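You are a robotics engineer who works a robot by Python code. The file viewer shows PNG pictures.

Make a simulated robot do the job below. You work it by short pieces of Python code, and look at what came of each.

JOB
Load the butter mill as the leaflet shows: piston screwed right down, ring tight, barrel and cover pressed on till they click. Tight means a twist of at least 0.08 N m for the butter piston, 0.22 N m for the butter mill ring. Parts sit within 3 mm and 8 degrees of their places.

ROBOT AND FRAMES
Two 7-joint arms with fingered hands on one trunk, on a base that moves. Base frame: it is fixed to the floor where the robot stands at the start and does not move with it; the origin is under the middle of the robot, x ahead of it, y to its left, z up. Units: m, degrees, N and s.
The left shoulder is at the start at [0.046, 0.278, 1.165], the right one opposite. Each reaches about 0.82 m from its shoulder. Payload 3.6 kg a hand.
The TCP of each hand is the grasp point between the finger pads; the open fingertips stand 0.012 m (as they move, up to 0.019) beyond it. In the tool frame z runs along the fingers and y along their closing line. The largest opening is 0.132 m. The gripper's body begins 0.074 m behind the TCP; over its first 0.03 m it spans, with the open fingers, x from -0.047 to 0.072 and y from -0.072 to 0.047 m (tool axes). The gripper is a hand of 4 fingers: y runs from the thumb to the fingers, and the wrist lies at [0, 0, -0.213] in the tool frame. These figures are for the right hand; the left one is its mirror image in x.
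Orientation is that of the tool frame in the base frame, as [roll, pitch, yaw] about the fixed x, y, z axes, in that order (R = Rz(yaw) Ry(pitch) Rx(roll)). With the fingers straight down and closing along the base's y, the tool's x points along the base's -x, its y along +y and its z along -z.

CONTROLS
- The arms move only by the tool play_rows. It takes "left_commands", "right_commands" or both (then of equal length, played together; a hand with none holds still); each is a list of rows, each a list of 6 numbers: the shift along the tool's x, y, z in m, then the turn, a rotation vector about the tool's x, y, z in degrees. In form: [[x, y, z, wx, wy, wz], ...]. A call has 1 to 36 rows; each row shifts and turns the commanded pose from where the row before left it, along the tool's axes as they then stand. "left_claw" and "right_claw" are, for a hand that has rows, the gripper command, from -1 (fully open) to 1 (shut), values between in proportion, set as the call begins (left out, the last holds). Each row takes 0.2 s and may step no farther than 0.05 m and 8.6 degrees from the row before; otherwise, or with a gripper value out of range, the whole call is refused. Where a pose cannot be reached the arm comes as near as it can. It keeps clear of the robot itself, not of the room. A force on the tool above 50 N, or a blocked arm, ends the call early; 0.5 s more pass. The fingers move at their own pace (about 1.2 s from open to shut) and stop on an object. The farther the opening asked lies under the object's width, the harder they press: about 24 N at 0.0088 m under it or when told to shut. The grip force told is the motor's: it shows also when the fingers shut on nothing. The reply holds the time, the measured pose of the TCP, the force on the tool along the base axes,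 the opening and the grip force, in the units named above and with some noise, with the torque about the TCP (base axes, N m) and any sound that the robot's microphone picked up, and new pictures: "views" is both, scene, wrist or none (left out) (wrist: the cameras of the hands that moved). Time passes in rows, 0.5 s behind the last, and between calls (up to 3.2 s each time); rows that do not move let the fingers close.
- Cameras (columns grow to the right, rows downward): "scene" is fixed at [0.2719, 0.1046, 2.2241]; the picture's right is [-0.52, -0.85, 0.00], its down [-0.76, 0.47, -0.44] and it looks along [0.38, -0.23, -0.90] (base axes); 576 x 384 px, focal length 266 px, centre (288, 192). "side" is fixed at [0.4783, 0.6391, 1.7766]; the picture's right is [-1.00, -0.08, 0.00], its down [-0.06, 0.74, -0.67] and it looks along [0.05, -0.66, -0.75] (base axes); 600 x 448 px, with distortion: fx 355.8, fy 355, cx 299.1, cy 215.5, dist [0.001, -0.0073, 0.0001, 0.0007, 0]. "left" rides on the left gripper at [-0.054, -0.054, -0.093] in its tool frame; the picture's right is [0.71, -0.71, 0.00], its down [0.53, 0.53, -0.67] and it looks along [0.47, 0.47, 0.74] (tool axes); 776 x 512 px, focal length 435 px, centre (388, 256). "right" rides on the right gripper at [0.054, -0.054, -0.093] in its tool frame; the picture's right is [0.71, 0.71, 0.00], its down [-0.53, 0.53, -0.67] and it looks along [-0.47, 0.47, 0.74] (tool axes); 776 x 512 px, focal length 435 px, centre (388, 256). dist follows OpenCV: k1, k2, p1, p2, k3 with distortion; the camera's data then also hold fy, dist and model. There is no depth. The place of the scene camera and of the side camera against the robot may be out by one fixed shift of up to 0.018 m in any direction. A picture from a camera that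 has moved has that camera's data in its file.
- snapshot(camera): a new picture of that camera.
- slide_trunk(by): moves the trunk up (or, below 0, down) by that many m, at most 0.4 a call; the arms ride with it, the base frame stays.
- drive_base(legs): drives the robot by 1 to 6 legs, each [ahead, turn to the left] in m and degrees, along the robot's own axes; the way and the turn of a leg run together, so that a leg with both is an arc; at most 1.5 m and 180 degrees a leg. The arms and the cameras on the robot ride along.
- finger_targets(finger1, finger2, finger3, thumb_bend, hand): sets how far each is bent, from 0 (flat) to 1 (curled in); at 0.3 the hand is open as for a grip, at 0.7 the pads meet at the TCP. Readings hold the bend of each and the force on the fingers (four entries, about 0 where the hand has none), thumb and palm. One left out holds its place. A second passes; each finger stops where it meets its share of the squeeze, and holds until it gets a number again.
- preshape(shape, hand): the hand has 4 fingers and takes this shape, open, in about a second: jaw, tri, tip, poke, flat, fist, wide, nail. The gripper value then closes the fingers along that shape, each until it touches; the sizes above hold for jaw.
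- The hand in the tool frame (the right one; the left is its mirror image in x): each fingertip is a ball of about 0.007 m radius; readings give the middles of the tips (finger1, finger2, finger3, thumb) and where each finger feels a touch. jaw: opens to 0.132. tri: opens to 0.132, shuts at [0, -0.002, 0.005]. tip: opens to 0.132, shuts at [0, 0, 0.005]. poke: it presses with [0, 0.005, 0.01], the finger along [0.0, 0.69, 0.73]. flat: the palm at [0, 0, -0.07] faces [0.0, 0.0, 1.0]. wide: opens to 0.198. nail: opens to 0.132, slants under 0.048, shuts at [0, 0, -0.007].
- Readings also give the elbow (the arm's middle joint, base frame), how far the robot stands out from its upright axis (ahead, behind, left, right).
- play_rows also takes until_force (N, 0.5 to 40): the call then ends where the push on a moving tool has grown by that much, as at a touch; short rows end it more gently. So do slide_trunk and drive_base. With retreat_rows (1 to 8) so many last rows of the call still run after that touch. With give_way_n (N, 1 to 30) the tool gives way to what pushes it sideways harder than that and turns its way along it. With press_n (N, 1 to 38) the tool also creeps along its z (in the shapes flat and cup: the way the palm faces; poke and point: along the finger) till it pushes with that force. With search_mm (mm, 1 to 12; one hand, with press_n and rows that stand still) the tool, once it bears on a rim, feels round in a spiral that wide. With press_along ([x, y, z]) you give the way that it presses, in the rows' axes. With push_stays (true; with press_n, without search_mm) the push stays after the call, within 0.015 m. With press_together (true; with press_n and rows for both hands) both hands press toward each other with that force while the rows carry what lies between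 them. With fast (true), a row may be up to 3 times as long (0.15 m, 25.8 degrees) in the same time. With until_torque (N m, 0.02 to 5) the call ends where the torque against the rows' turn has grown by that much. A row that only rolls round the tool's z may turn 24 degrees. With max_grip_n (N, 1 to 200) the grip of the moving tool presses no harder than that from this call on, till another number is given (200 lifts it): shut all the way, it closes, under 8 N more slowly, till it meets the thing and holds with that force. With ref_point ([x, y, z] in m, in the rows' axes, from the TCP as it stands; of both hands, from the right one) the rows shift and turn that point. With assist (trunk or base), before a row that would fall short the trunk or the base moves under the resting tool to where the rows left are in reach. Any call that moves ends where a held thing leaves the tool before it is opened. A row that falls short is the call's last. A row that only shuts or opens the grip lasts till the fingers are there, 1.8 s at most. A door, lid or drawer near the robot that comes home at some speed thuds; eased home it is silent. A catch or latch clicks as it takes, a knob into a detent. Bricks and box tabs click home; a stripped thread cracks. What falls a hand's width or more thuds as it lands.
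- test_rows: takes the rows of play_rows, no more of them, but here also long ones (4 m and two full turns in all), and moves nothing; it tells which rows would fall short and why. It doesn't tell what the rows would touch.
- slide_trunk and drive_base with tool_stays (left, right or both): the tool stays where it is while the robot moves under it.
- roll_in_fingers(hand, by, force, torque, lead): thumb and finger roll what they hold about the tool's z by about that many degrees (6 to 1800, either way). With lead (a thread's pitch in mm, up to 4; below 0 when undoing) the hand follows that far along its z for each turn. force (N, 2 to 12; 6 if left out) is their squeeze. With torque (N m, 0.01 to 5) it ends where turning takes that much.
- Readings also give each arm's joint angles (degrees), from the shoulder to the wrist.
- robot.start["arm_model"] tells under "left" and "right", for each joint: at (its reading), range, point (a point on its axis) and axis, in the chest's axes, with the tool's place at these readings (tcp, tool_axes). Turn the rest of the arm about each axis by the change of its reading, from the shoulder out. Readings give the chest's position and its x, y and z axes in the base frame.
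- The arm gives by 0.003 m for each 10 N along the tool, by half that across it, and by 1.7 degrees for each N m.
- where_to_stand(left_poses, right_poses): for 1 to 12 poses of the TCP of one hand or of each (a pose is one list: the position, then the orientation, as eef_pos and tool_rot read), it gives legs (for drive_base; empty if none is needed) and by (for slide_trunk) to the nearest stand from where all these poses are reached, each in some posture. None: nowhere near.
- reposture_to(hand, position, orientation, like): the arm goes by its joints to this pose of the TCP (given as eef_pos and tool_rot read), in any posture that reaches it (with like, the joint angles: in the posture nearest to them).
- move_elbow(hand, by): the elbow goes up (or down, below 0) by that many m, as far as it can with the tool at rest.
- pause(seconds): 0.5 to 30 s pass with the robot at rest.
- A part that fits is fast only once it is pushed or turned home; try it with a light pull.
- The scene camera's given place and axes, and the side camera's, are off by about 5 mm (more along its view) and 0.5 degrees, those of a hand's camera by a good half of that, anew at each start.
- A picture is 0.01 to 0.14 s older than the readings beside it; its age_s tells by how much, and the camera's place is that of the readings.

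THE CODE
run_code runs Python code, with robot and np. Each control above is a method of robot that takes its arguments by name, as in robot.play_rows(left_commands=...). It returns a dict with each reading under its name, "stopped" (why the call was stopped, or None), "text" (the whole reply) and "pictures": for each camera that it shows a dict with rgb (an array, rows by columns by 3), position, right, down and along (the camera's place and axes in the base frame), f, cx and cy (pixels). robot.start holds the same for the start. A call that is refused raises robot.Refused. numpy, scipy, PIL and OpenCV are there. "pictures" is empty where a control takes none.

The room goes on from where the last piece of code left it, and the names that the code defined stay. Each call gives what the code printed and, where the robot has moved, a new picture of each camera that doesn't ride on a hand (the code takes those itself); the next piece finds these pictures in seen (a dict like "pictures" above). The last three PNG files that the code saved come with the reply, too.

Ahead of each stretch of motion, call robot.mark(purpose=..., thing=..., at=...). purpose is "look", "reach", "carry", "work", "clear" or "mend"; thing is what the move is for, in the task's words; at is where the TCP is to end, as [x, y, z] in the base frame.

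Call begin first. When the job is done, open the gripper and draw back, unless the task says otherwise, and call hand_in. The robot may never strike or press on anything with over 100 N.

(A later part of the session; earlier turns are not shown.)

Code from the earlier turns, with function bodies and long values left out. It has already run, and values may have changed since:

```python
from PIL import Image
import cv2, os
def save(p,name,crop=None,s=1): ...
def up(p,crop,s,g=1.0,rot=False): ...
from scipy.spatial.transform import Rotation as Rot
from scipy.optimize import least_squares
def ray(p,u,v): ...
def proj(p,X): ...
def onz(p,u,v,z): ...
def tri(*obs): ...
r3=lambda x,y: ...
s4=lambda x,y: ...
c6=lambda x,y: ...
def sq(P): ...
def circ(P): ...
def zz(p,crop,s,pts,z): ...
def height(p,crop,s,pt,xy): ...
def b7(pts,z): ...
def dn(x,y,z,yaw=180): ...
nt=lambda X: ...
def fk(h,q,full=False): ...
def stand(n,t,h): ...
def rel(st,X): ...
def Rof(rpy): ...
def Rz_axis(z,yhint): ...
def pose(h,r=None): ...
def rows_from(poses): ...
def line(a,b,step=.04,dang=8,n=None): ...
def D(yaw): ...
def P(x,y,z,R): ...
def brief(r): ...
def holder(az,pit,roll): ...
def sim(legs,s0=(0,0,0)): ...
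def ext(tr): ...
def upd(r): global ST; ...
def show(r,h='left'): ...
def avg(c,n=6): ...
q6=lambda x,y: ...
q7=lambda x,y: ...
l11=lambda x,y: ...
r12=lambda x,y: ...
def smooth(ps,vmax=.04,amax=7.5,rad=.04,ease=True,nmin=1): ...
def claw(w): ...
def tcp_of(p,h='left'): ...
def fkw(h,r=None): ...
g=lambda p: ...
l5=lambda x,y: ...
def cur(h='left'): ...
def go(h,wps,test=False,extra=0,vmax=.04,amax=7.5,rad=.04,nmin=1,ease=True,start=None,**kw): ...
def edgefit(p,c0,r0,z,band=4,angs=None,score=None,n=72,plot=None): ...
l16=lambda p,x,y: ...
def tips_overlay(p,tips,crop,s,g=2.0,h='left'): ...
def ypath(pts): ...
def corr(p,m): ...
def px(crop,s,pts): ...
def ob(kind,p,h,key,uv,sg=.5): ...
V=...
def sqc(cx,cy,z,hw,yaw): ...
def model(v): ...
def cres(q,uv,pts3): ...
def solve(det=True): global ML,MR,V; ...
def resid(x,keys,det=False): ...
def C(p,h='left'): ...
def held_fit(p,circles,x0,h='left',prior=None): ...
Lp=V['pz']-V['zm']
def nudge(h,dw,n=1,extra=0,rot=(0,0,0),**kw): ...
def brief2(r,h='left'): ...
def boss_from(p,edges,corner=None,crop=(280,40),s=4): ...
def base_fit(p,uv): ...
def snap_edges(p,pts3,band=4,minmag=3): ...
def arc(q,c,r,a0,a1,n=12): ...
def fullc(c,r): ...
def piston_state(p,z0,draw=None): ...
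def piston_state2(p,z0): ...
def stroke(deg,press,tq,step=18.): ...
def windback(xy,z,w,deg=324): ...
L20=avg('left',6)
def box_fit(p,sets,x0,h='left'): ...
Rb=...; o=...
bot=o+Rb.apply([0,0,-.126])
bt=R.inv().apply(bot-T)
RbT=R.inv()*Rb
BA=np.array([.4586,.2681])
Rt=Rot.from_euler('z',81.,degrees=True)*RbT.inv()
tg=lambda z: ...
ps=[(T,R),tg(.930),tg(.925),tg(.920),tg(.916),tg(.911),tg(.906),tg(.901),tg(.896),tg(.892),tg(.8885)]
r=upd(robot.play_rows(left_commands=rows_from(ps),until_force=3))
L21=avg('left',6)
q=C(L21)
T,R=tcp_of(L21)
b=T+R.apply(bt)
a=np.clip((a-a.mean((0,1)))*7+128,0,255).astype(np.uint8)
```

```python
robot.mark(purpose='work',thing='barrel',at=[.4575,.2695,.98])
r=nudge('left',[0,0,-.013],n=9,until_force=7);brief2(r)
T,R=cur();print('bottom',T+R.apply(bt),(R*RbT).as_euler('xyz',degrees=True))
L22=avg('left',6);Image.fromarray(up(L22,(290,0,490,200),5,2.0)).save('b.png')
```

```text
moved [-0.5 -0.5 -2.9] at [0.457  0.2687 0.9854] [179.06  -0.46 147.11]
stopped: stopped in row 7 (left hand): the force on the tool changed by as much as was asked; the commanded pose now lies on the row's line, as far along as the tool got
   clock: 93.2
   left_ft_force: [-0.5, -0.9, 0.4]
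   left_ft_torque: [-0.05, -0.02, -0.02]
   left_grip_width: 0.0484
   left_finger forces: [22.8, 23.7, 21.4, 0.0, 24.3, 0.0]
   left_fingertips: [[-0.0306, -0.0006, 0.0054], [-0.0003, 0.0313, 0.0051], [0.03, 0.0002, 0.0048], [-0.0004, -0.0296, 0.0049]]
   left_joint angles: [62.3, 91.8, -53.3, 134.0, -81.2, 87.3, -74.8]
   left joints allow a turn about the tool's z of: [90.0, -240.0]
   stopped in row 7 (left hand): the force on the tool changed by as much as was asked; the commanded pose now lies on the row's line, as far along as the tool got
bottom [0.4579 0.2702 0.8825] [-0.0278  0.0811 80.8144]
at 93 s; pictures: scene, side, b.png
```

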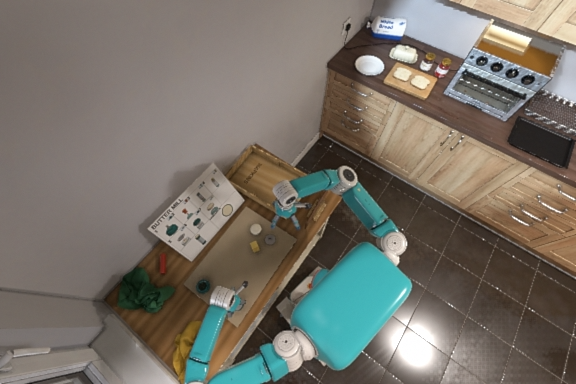

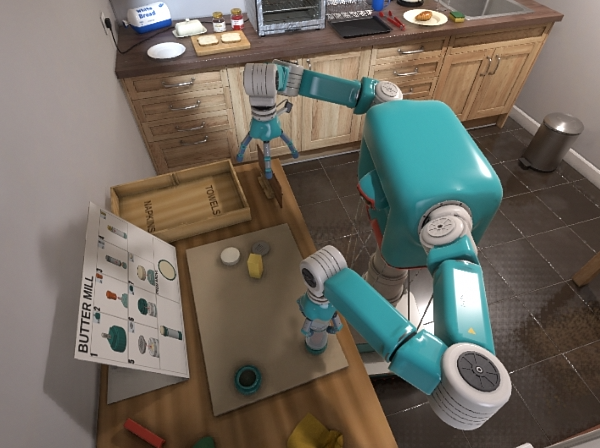

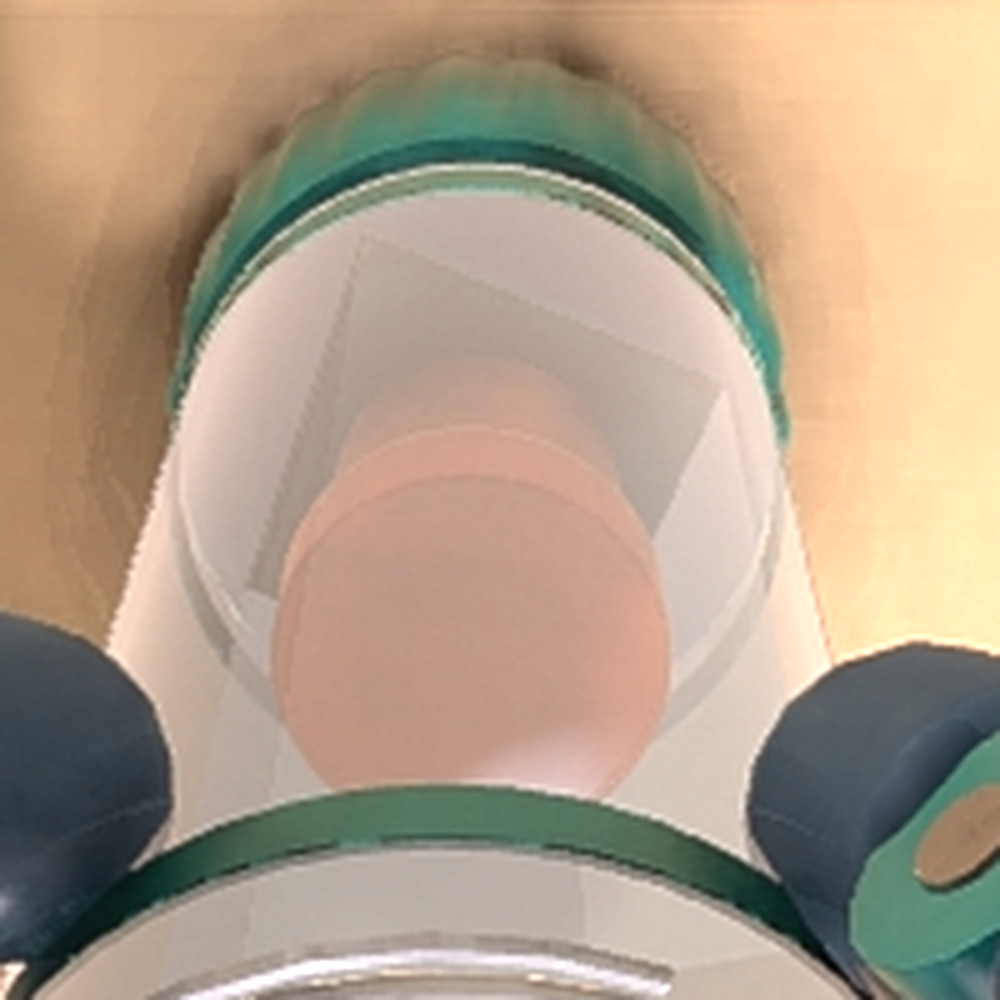

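```python
r=upd(robot.play_rows(left_commands=[[0.]*6]*7,press_n=26));brief2(r)
T,R=cur();print('bottom',T+R.apply(bt),(R*RbT).as_euler('xyz',degrees=True))
L23=avg('left',6);Image.fromarray(up(L23,(290,0,490,200),5,2.0)).save('b.png')
```

```text
stopped: None
   clock: 94.8
   left_ft_force: [-2.9, 2.5, 24.8]
   left_mean force: [-1.21, 0.71, 16.76]
   left_ft_torque: [-0.05, 0.14, 0.01]
   left_grip_width: 0.0488
   left_finger forces: [24.4, 25.6, 25.1, 0.0, 27.3, 0.0]
   left_fingertips: [[-0.0313, -0.0003, 0.0037], [-0.0001, 0.032, 0.0044], [0.0307, 0.0, 0.0036], [-0.0001, -0.029, 0.0056]]
   left_joint angles: [61.2, 91.3, -53.6, 134.0, -82.8, 86.5, -74.7]
   left joints allow a turn about the tool's z of: [90.0, -240.0]
   heard: snap
bottom [0.46   0.2692 0.8759] [-0.2746 -0.1889 80.8022]
at 95 s; pictures: scene, side, b.png
```

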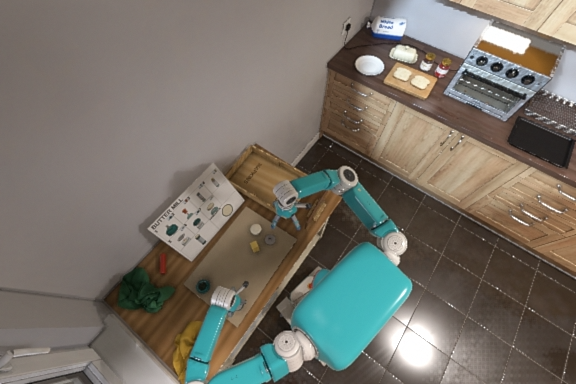

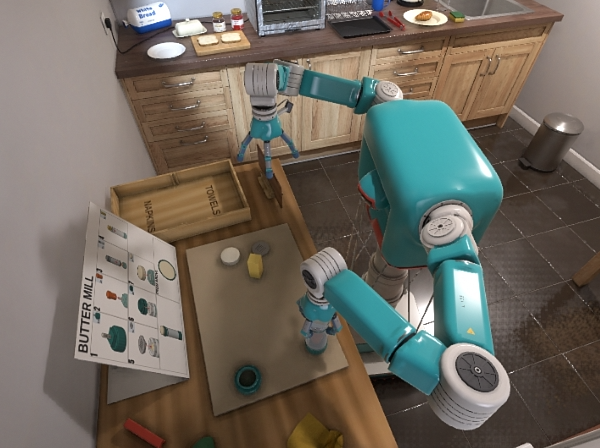

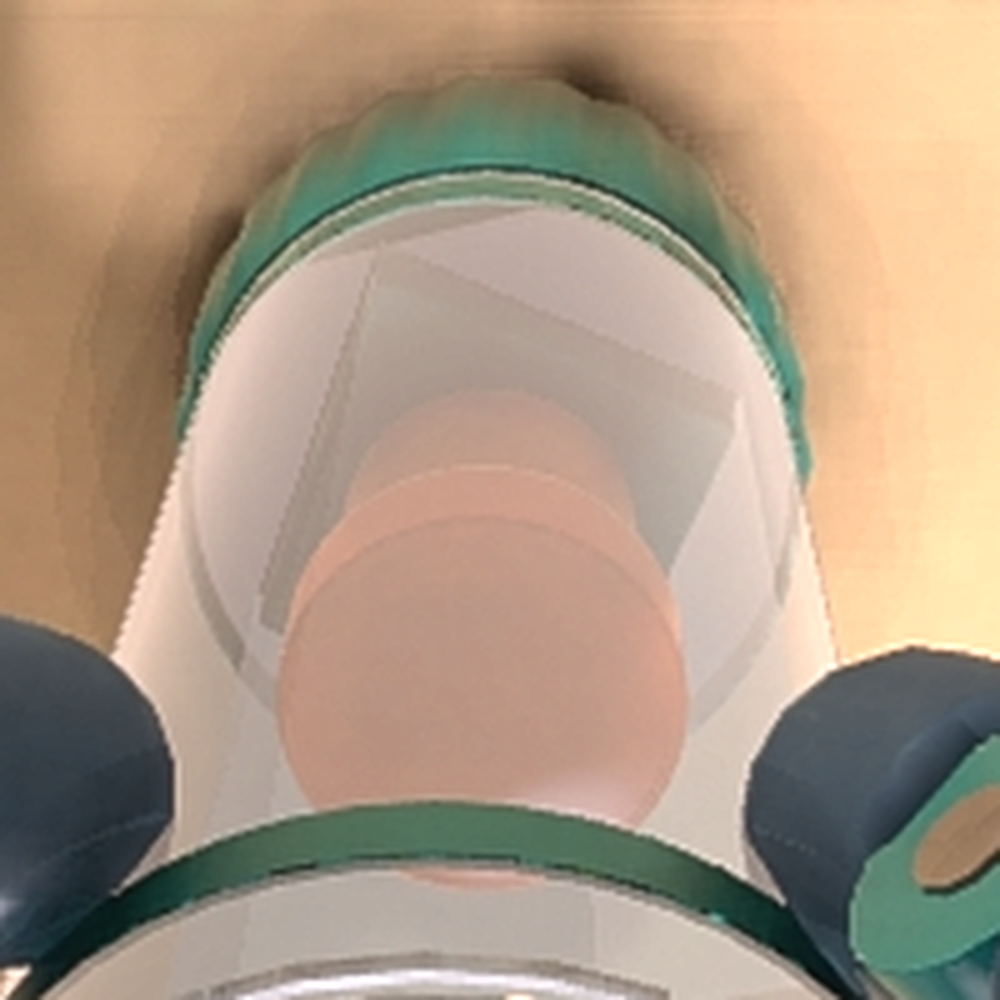

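```python
r=nudge('left',[0,0,.016],n=3,extra=2);brief2(r)
L24=avg('left',6);Image.fromarray(up(L24,(290,0,490,200),5,2.0)).save('b.png')
g=lambda p:cv2.cvtColor(p['rgb'][5:45,340:440],cv2.COLOR_RGB2GRAY).astype(np.float32)
print(cv2.phaseCorrelate(g(L23),g(L24)))
```

```text
moved [1.5 2.5 5.8] at [0.4602 0.2698 0.9847] [179.05  -0.59 147.12]
stopped: None
   clock: 95.9
   left_ft_force: [-0.1, 0.7, -2.3]
   left_mean force: [-0.17, 0.21, -1.64]
   left_ft_torque: [0.0, 0.0, 0.02]
   left_grip_width: 0.0487
   left_finger forces: [24.6, 24.7, 23.5, 0.1, 25.7, 0.1]
   left_fingertips: [[-0.0307, 0.0002, 0.0055], [-0.0002, 0.0306, 0.0046], [0.0307, 0.0, 0.0036], [0.0001, -0.0301, 0.0047]]
   left_joint angles: [61.8, 91.4, -53.1, 133.7, -81.6, 87.4, -74.8]
   left joints allow a turn about the tool's z of: [90.0, -240.0]
((-2.4367706955300505, -0.5506789163417807), 0.5536566063165664)
at 96 s; pictures: scene, side, b.png
```

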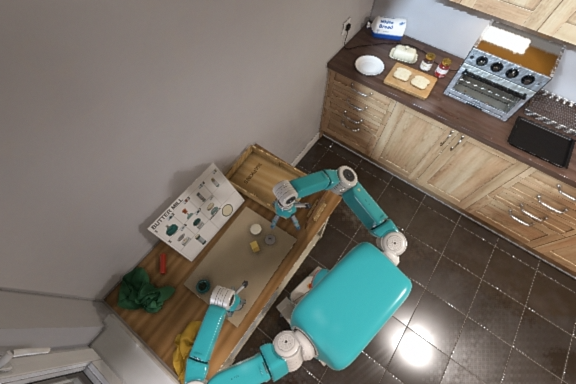

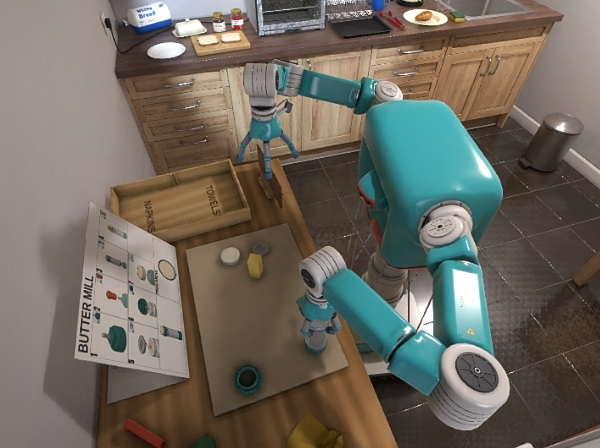

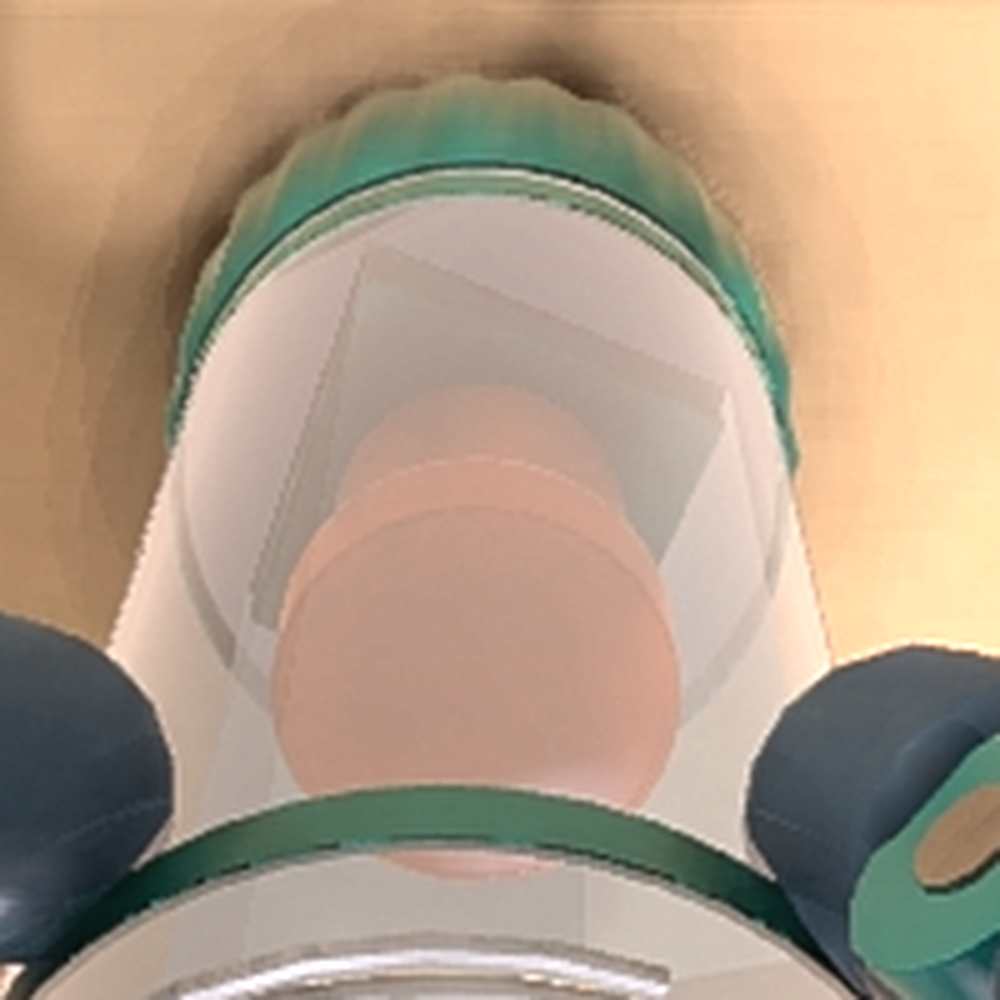

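```python
r=nudge('left',[0,0,-.012],n=6,until_force=3.5);brief2(r)
T,R=cur();print('bottom',T+R.apply(bt))
BU=np.array([V['ux'],V['uy']])
robot.mark(purpose='clear',thing='barrel',at=[float(T[0]),float(T[1]),1.04])
r=upd(robot.play_rows(left_commands=[[0.]*6],left_claw=claw(.076)));T,R=cur()
L25=avg('left',4)
wp=ypath([(T[0],T[1],1.055,148),(.55,.17,1.055,162),(*BU,1.02,172.6),(*BU,.975,172.6)])
pl=[(T,R)]+smooth([(T,R)]+wp,rad=[.022,.05,.03],vmax=.036)
aR=cur('right');n=len(pl)-1
pr=[aR]+smooth([aR,P(.60,-.27,1.15,aR[1])],nmin=n-3);pr+=[pr[-1]]*(n+1-len(pr))
print(n,brief(robot.test_rows(left_commands=rows_from(pl),right_commands=rows_from(pr))))
for p_ in pl: print(p_[0])
Image.fromarray(up(L25,(220,20,560,440),2.6,2.0)).save('a.png')
```

```text
moved [-2.3 -1.  -3.7] at [0.4579 0.2687 0.981 ] [179.19  -0.45 147.14]
stopped: stopped in row 4 (left hand): the force on the tool changed by as much as was asked; the commanded pose now lies on the row's line, as far along as the tool got
   clock: 97.3
   left_ft_force: [0.7, 0.3, 0.6]
   left_ft_torque: [-0.04, 0.01, 0.01]
   left_grip_width: 0.0487
   left_finger forces: [24.6, 25.0, 23.6, 0.0, 25.8, 0.0]
   left_fingertips: [[-0.0307, 0.0002, 0.0055], [-0.0002, 0.0306, 0.0046], [0.0307, 0.0, 0.0036], [0.0001, -0.0301, 0.0047]]
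   left_joint angles: [61.3, 91.4, -53.2, 133.9, -82.2, 86.9, -74.8]
   left joints allow a turn about the tool's z of: [90.0, -240.0]
   stopped in row 4 (left hand): the force on the tool changed by as much as was asked; the commanded pose now lies on the row's line, as far along as the tool got
bottom [0.4587 0.27   0.878 ]
13 every row is in reach
[0.458  0.2687 0.9808]
[0.458  0.2687 0.9975]
[0.458  0.2687 1.0308]
[0.4699 0.256  1.0547]
[0.4925 0.2317 1.055 ]
[0.5152 0.2073 1.055 ]
[0.5379 0.183  1.0537]
[0.5604 0.1588 1.0497]
[0.5826 0.135  1.0431]
[0.6046 0.1113 1.035 ]
[0.6267 0.0877 1.0269]
[0.6443 0.0687 1.008 ]
[0.6456 0.0673 0.985 ]
[0.6456 0.0673 0.975 ]
at 99 s; pictures: scene, side, a.png
```

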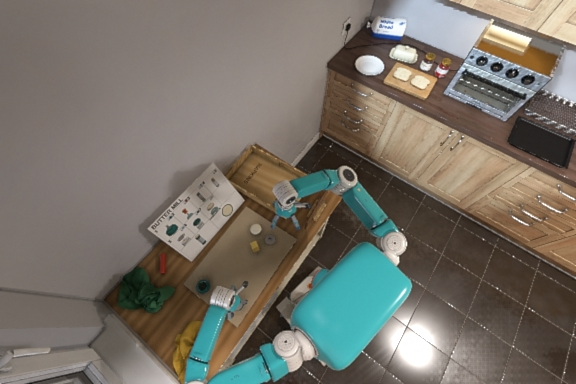

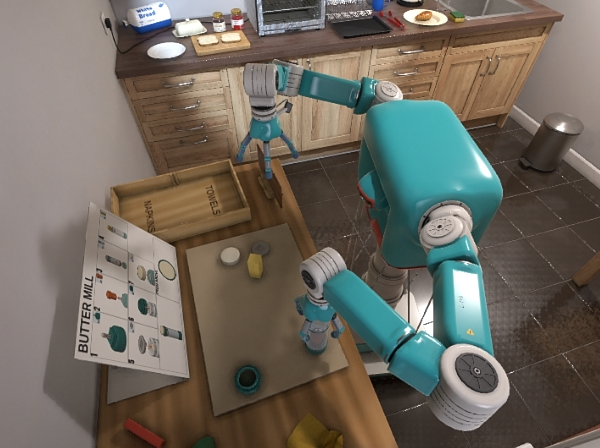

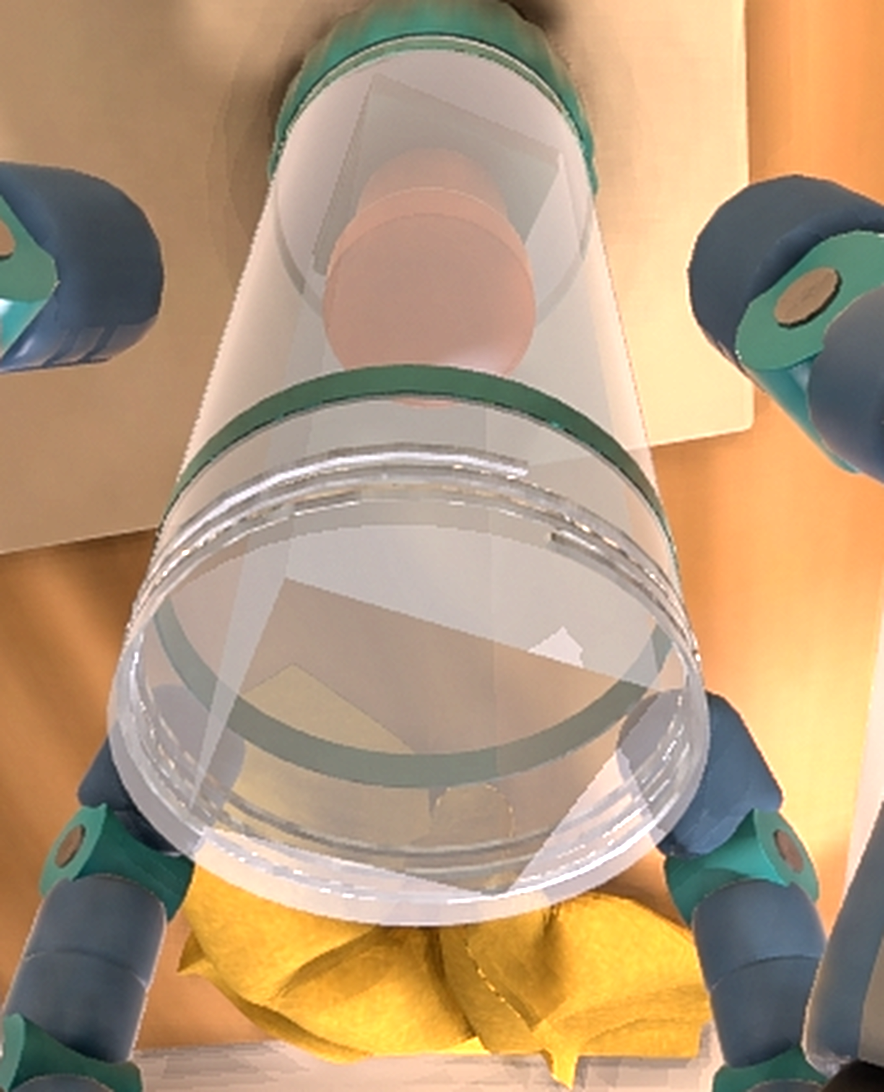

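```python
o,Rm=box_fit(L25,[(0,.01735,px((220,20),2.6,[(285,577),(657,688),(505,893),(188,812)])),(.126,.01735,px((220,20),2.6,[(373,75),(558,153)]))],[.458,.269,1.003,81])
robot.mark(purpose='reach',thing='butter',at=[float(BU[0]),float(BU[1]),.93])
r=upd(robot.play_rows(left_commands=rows_from(pl),right_commands=rows_from(pr)));show(r,'both')
L26=avg('left',6);save(L26,'a.png',s=1.6);Image.fromarray(up(L26,(290,20,490,260),4.5,1.6)).save('b.png')
```

```text
origin [0.4589 0.2712 1.0042] tilt [-0.02  0.04] yaw 80.5 res [-0.1  0.2 -0.3  0.3  1.3  1.  -0.4 -1.4  0.9  0.2 -1.4 -0.4]
stopped: None
clock: 102.5
left_eef_pos: [0.6449, 0.0667, 0.9734]
left_tool_rot: [179.9, 0.1, 172.8]
left_ft_force: [-0.4, -0.1, 0.4]
left_ft_torque: [0.03, -0.02, -0.02]
left_grip_width: 0.0753
left_gripper_force: 0.0
left_shape: jaw
left_bend: [0.47, 0.47, 0.47, 0.47]
left_finger forces: [0.1, 0.1, 0.0, 0.0, 0.1, 0.0]
left_fingertips: [[-0.0448, -0.0002, 0.0052], [0.0, 0.044, 0.0054], [0.0451, -0.0008, 0.0044], [0.0, -0.0438, 0.0047]]
left_joint angles: [83.4, 39.2, -65.9, 92.8, -91.0, 95.1, -37.5]
left_elbow: [0.4725, 0.2966, 1.1611]
right_eef_pos: [0.6012, -0.2679, 1.1529]
right_tool_rot: [-180.0, -0.2, -169.9]
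right_ft_force: [-0.8, 0.0, -0.5]
right_ft_torque: [-0.02, 0.0, 0.03]
right_grip_width: 0.1316
right_gripper_force: 0.1
right_shape: jaw
right_bend: [0.3, 0.3, 0.3, 0.3]
right_finger forces: [0.0, 0.0, 0.0, 0.0, 0.0, 0.0]
right_fingertips: [[0.0714, -0.0007, 0.005], [0.0006, 0.0724, 0.0057], [-0.0722, 0.0002, 0.0051], [0.0004, -0.073, 0.0059]]
right_joint angles: [101.3, 65.9, -61.1, 112.0, 117.7, -103.9, -16.4]
right_elbow: [0.5437, -0.5402, 1.2854]
left joints allow a turn about the tool's z of: [130.0, -210.0]
right joints allow a turn about the tool's z of: [200.0, -160.0]
robot x, y, heading: [0.2013, -0.1302, 10.2]
chest position: [0.2058, -0.1269, 1.1492]
at 103 s; pictures: scene, side, a.png, b.png
```

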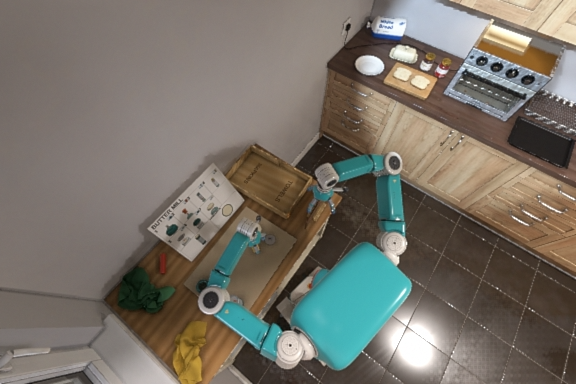

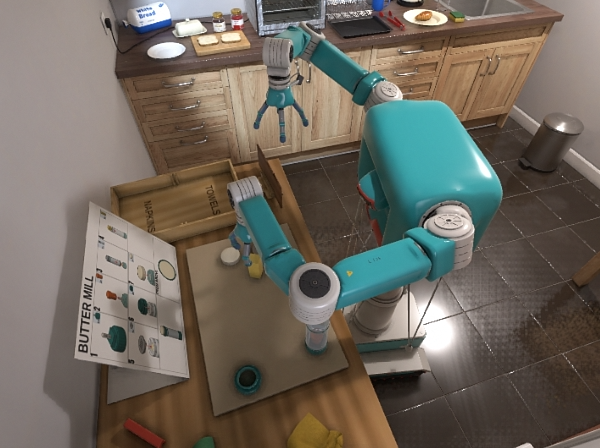

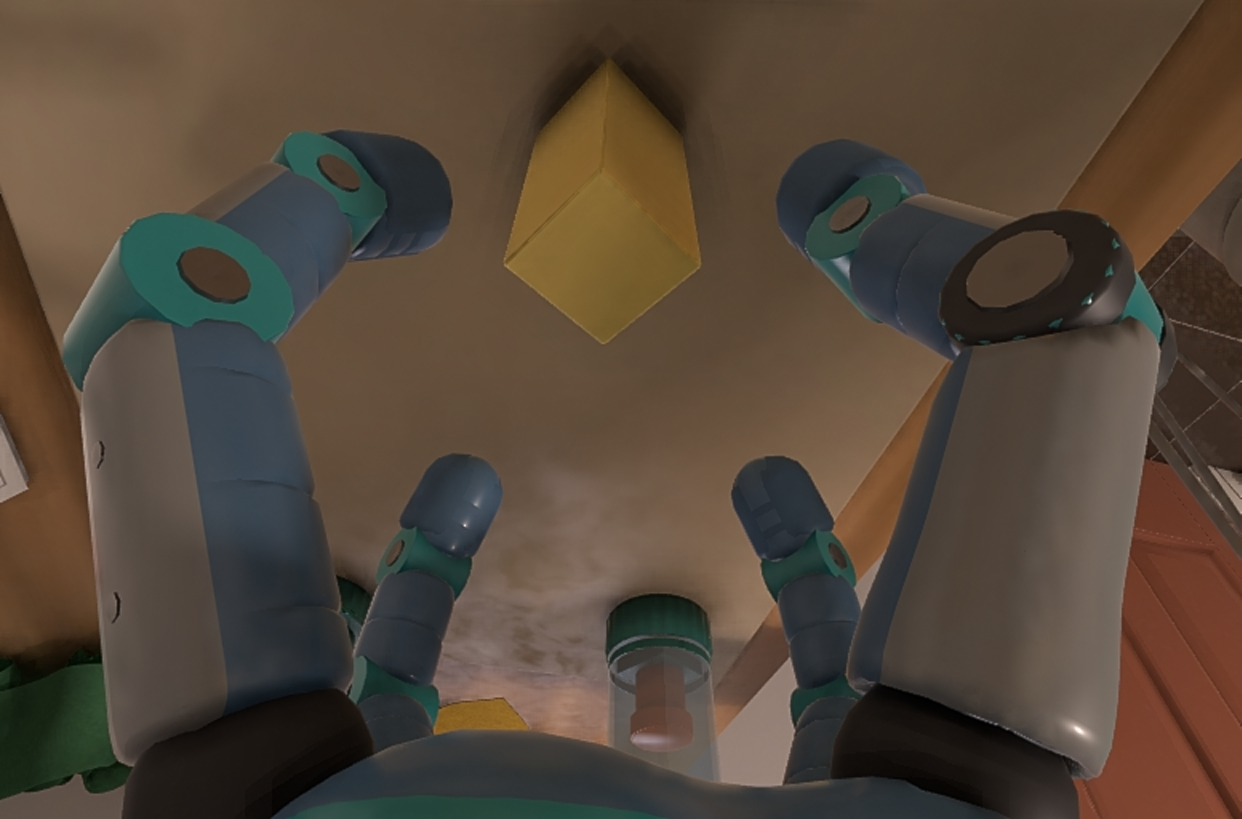

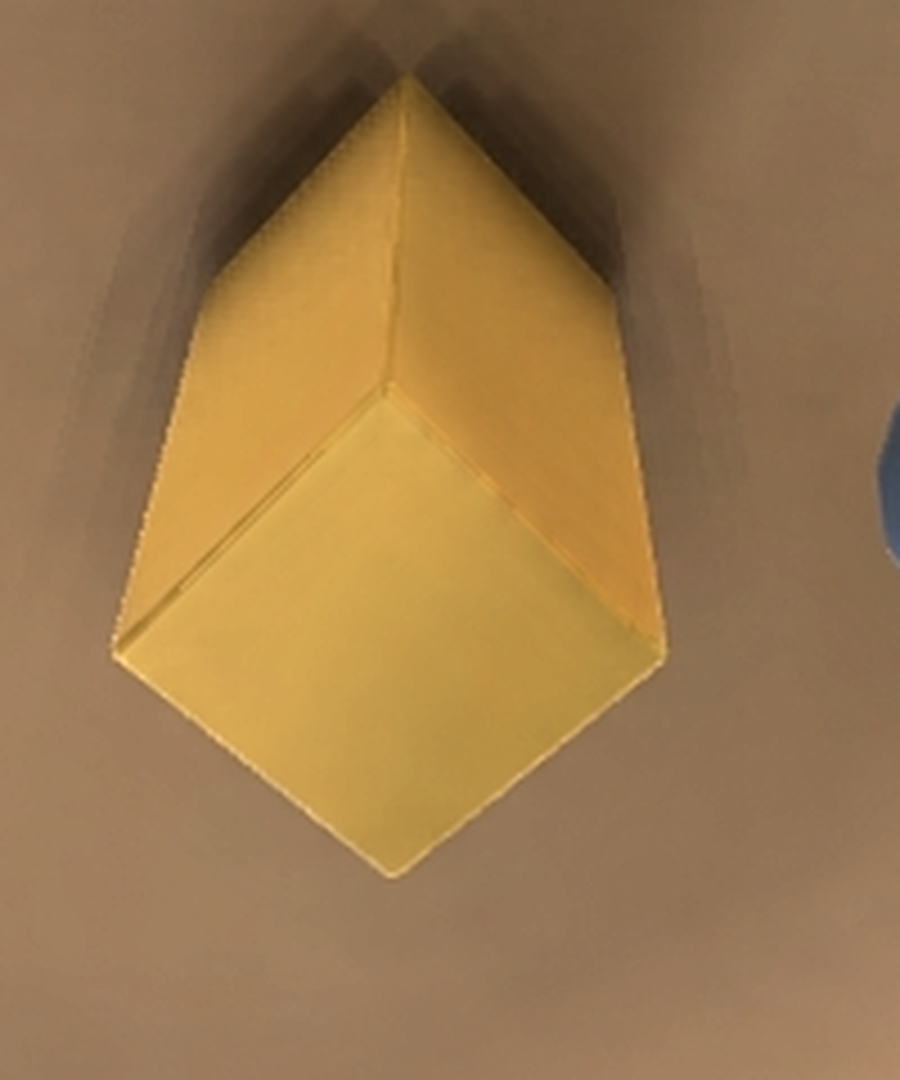

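```python
q=C(L26);tp_=px((290,20),4.5,[(388,383),(668,657),(393,883),(110,655)]);bo_=px((290,20),4.5,[(407,70),(615,297),(205,296)])
def f(x):
    out=[]
    for z,uv in ((x[2],tp_),(V['zm'],bo_)):
        U=proj(q,sqc(x[0],x[1],z,x[3],x[4]));out+=[w-U[np.argmin(((U-w)**2).sum(1))] for w in uv]
    return np.concatenate(out)
s=least_squares(f,[.647,.067,.934,.0156,82.],x_scale=[.001]*4+[1]);print(s.x,s.fun.round(1),tcp_of(L26)[0]);BUT=s.x
```

```text
[ 0.646   0.0689  0.931   0.0158 82.7067] [ 0.8  0.1 -0.4 -0.3 -0.   0.1  0.2  0.2 -0.4 -0.7 -0.2  0.1 -0.2  0.4] [0.6434 0.0663 0.9743]
at 103 s; pictures: none, as the robot has not moved
```

```python
r=go('left',[P(BUT[0],BUT[1],.945,D(172.7)),P(BUT[0],BUT[1],.930,D(172.7))],vmax=.022,w=.052,rad=.005)
T,R=cur()
if abs(T[2]-.930)<.0035 and np.linalg.norm(T[:2]-BUT[:2])<.004:
    r=upd(robot.play_rows(left_commands=[[0.]*6]*2,left_claw=1.0,max_grip_n=8));brief2(r);print(r.get('left_touch'),r['left_gripper_force'])
L27=avg('left',6);print(cur()[0]);Image.fromarray(up(L27,(240,40,540,360),3.3,1.8)).save('b.png')
```

```text
at [0.6479 0.0706 0.9295] [179.8    0.06 172.34] err mm [ 2.   1.8 -0.5]
stopped: None
   clock: 105.4
   left_ft_force: [-0.2, 0.5, -0.8]
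   left_mean force: [-0.22, 0.2, 0.32]
   left_ft_torque: [0.01, -0.02, 0.02]
   left_grip_width: 0.0271
   left_finger forces: [4.8, 6.1, 5.8, 0.0, 6.0, 0.0]
   left_fingertips: [[-0.0213, 0.0001, 0.0059], [-0.0004, 0.0184, 0.006], [0.0197, -0.0001, 0.0059], [0.0007, -0.0222, 0.0045]]
   left_joint angles: [79.6, 38.2, -68.5, 91.7, -94.8, 91.2, -39.3]
   left joints allow a turn about the tool's z of: [130.0, -210.0]
[[-0.0155, 0.0002, 0.0055], [0.0001, 0.0156, 0.0067], [0.0155, 0.0001, 0.0065], [-0.0001, -0.0165, 0.0057]] 5.4
[0.6478 0.0707 0.9296]
at 105 s; pictures: scene, side, b.png
```

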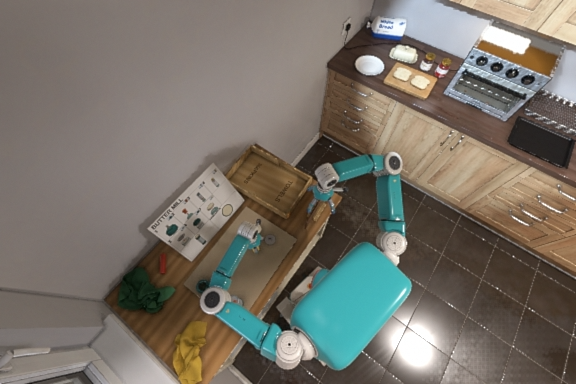

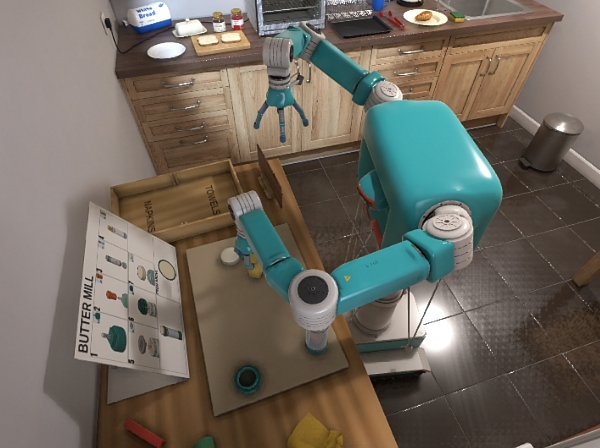

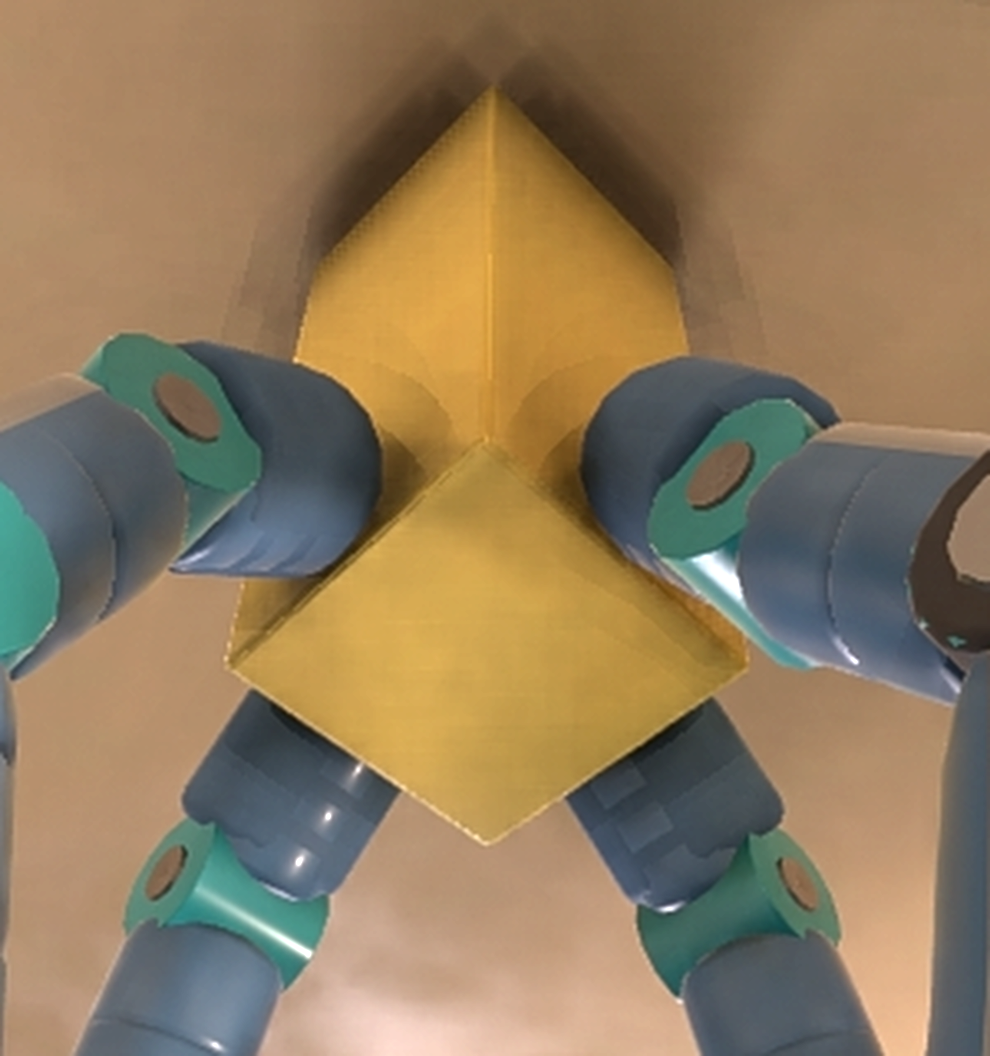

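```python
MI=np.array([.4589,.2708]);T,R=cur()
robot.mark(purpose='carry',thing='butter',at=[float(MI[0]),float(MI[1]),1.018])
wp=ypath([(T[0],T[1],1.0,172.3),(.54,.18,1.112,171),(*MI,1.112,170.3),(*MI,1.097,170.3)])
t=go('left',wp,test=True,rad=[.04,.05,.012])
if 'every row' in t['text']:
    r=go('left',wp,rad=[.04,.05,.012],vmax=.035,extra=1);brief2(r)
    L28=avg('left',8);Image.fromarray(up(L28,(240,0,540,330),3.3,1.8)).save('a.png');Image.fromarray(up(L28,(300,0,480,180),6,2.0)).save('b.png')
```

```text
12 rows: every row is in reach
at [0.4568 0.2699 1.097 ] [-179.74   -0.31  170.85] err mm [-2.1 -0.9 -0. ]
stopped: None
   clock: 108.5
   left_ft_force: [-1.3, 0.2, -1.2]
   left_ft_torque: [0.02, 0.02, -0.02]
   left_grip_width: 0.0268
   left_finger forces: [7.1, 8.6, 7.7, 0.0, 7.8, 0.1]
   left_fingertips: [[-0.0196, 0.0008, 0.0047], [-0.0004, 0.0184, 0.006], [0.0198, -0.0006, 0.0057], [0.0002, -0.0225, 0.0057]]
   left_joint angles: [77.3, 93.7, -48.9, 126.5, -64.8, 99.8, -54.0]
   left joints allow a turn about the tool's z of: [120.0, -230.0]
at 109 s; pictures: scene, side, a.png, b.png
```

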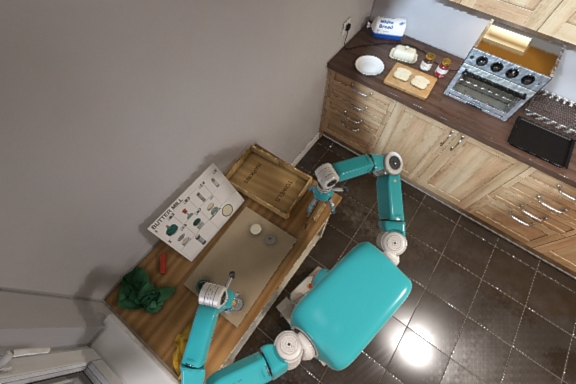

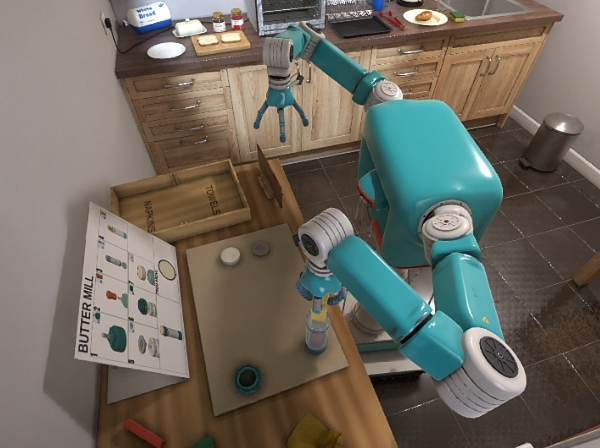

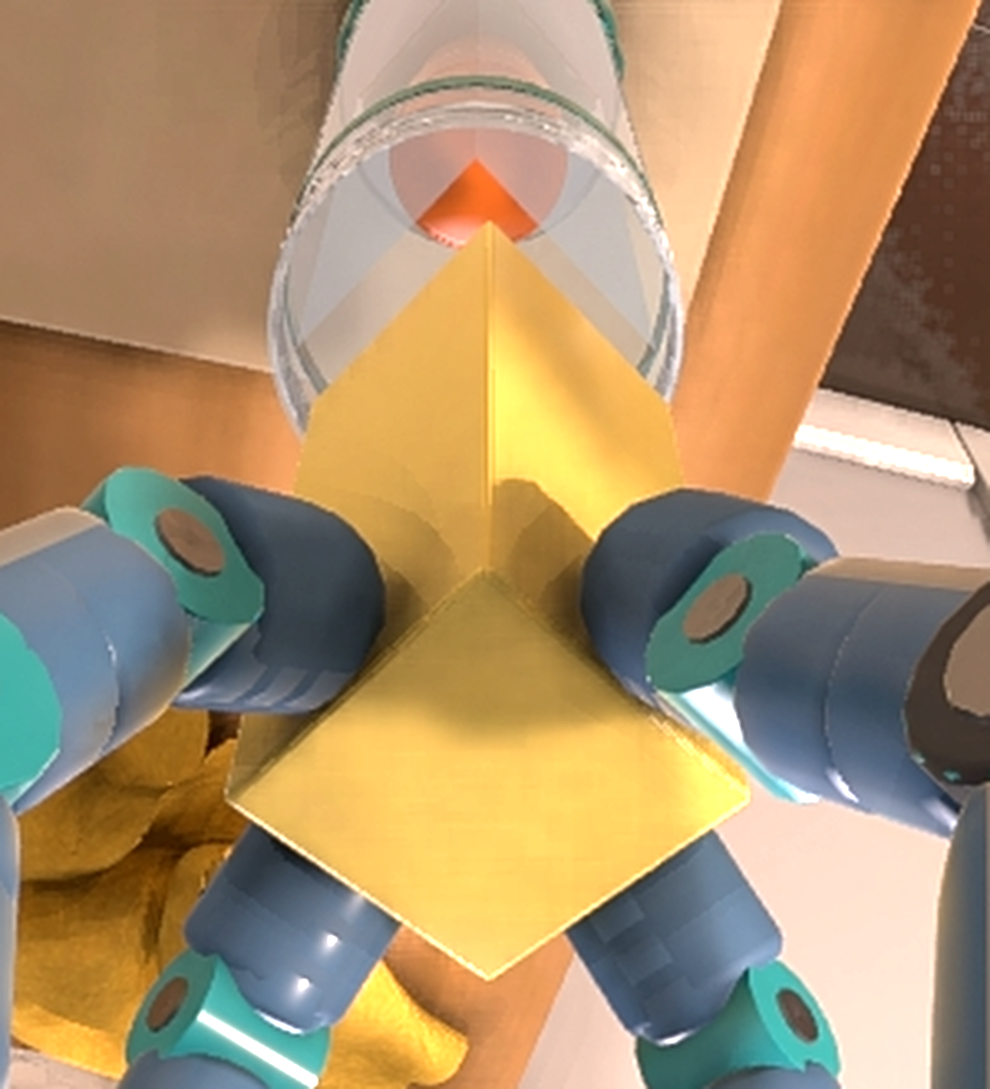

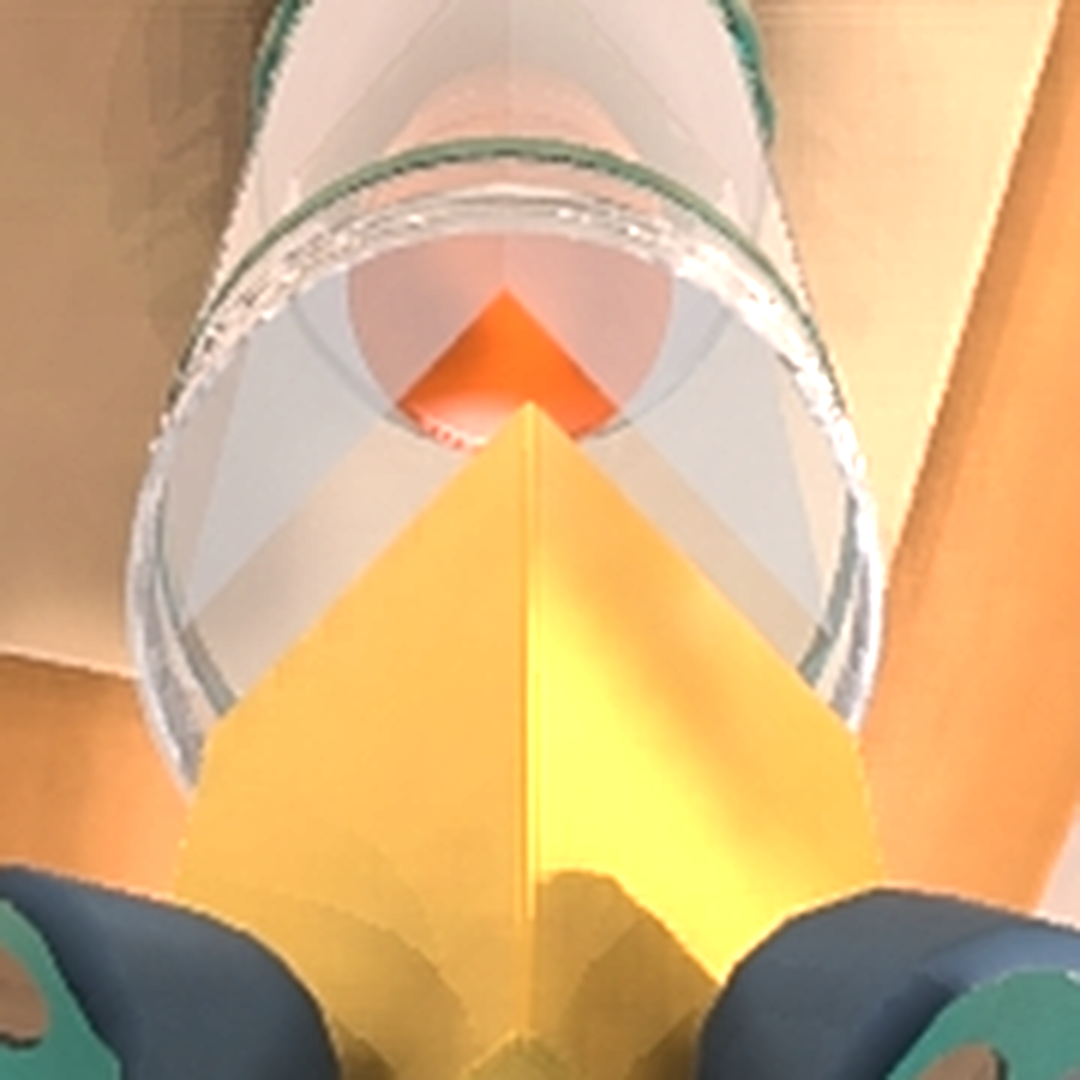

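```python
LB=BUT[2]-V['zm']
o,Ru=box_fit(L28,[(0,.0158,px((240,0),3.3,[(485,567),(752,793),(488,981),(226,798)])),(LB,.0158,px((300,0),6,[(530,400),(858,738),(210,740)]))],[.457,.27,1.099,81])
ub=o+Ru.apply([0,0,-LB]);print('butter bottom',ub)
T,R=tcp_of(L28);ubT=R.inv().apply(ub-T);RuT=R.inv()*Ru;print(ubT)
ZT=1.0037
def bore_from(p,uv,z=ZT,hw=.01735,x0=None):
    q=C(p)
    def f(x):
        U=proj(q,sqc(x[0],x[1],z,hw,x[2]));return np.concatenate([w-U[np.argmin(((U-w)**2).sum(1))] for w in uv])
    s=least_squares(f,x0 or [MI[0],MI[1],80.5],x_scale=[.001,.001,1]);print('bore',s.x,s.fun.round(1));return s.x
bx=bore_from(L28,px((300,0),6,[(506,286),(185,626),(826,628)]))
print(circ(zz(C(L28),(300,0),6,[(127,600),(150,730),(885,590),(865,710)],ZT)+zz(C(L28),(300,0),6,[(505,228)],ZT)))
```

```text
origin [0.4568 0.2681 1.0984] tilt [0.22 0.49] yaw 81.3 res [ 0.   0.4  0.1 -1.  -0.6  0.7  0.3 -0.1 -0.  -0.3 -0.   0.3  0.2 -0.1]
butter bottom [0.4562 0.2684 1.0214]
[-0.     -0.0012  0.0756]
bore [ 0.4578  0.2695 80.5392] [ 0.1  1.3  1.9 -0.9 -2.  -1. ]
(array([0.4578, 0.2697]), np.float64(55.7), array([-0.1,  0.1,  0.1, -0.1, -0. ]))
at 109 s; pictures: none, as the robot has not moved
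```

```python
MI=np.array([.4578,.2696])
Rt=Rot.from_euler('z',80.6,degrees=True)*RuT.inv()
tg=lambda z,e=(0,0):(np.r_[MI+np.array(e),z]-Rt.apply(ubT),Rt)
T,R=cur();ps=[(T,R),tg(1.016,(-.0006,-.0003)),tg(1.011,(-.0006,-.0003)),tg(1.008,(-.0006,-.0003))]
r=upd(robot.play_rows(left_commands=rows_from(ps),until_force=2));print(r['stopped'],r['left_ft_force'])
T,R=cur();print('bottom',T+R.apply(ubT),(R*RuT).as_euler('xyz',degrees=True))
L29=avg('left',8);Image.fromarray(up(L29,(300,0,480,180),6,2.0)).save('b.png')
```

```text
None [0.1, -0.2, -1.2]
bottom [0.4583 0.2695 1.0076] [ 0.0578  0.0005 80.2668]
at 110 s; pictures: scene, side, b.png
```

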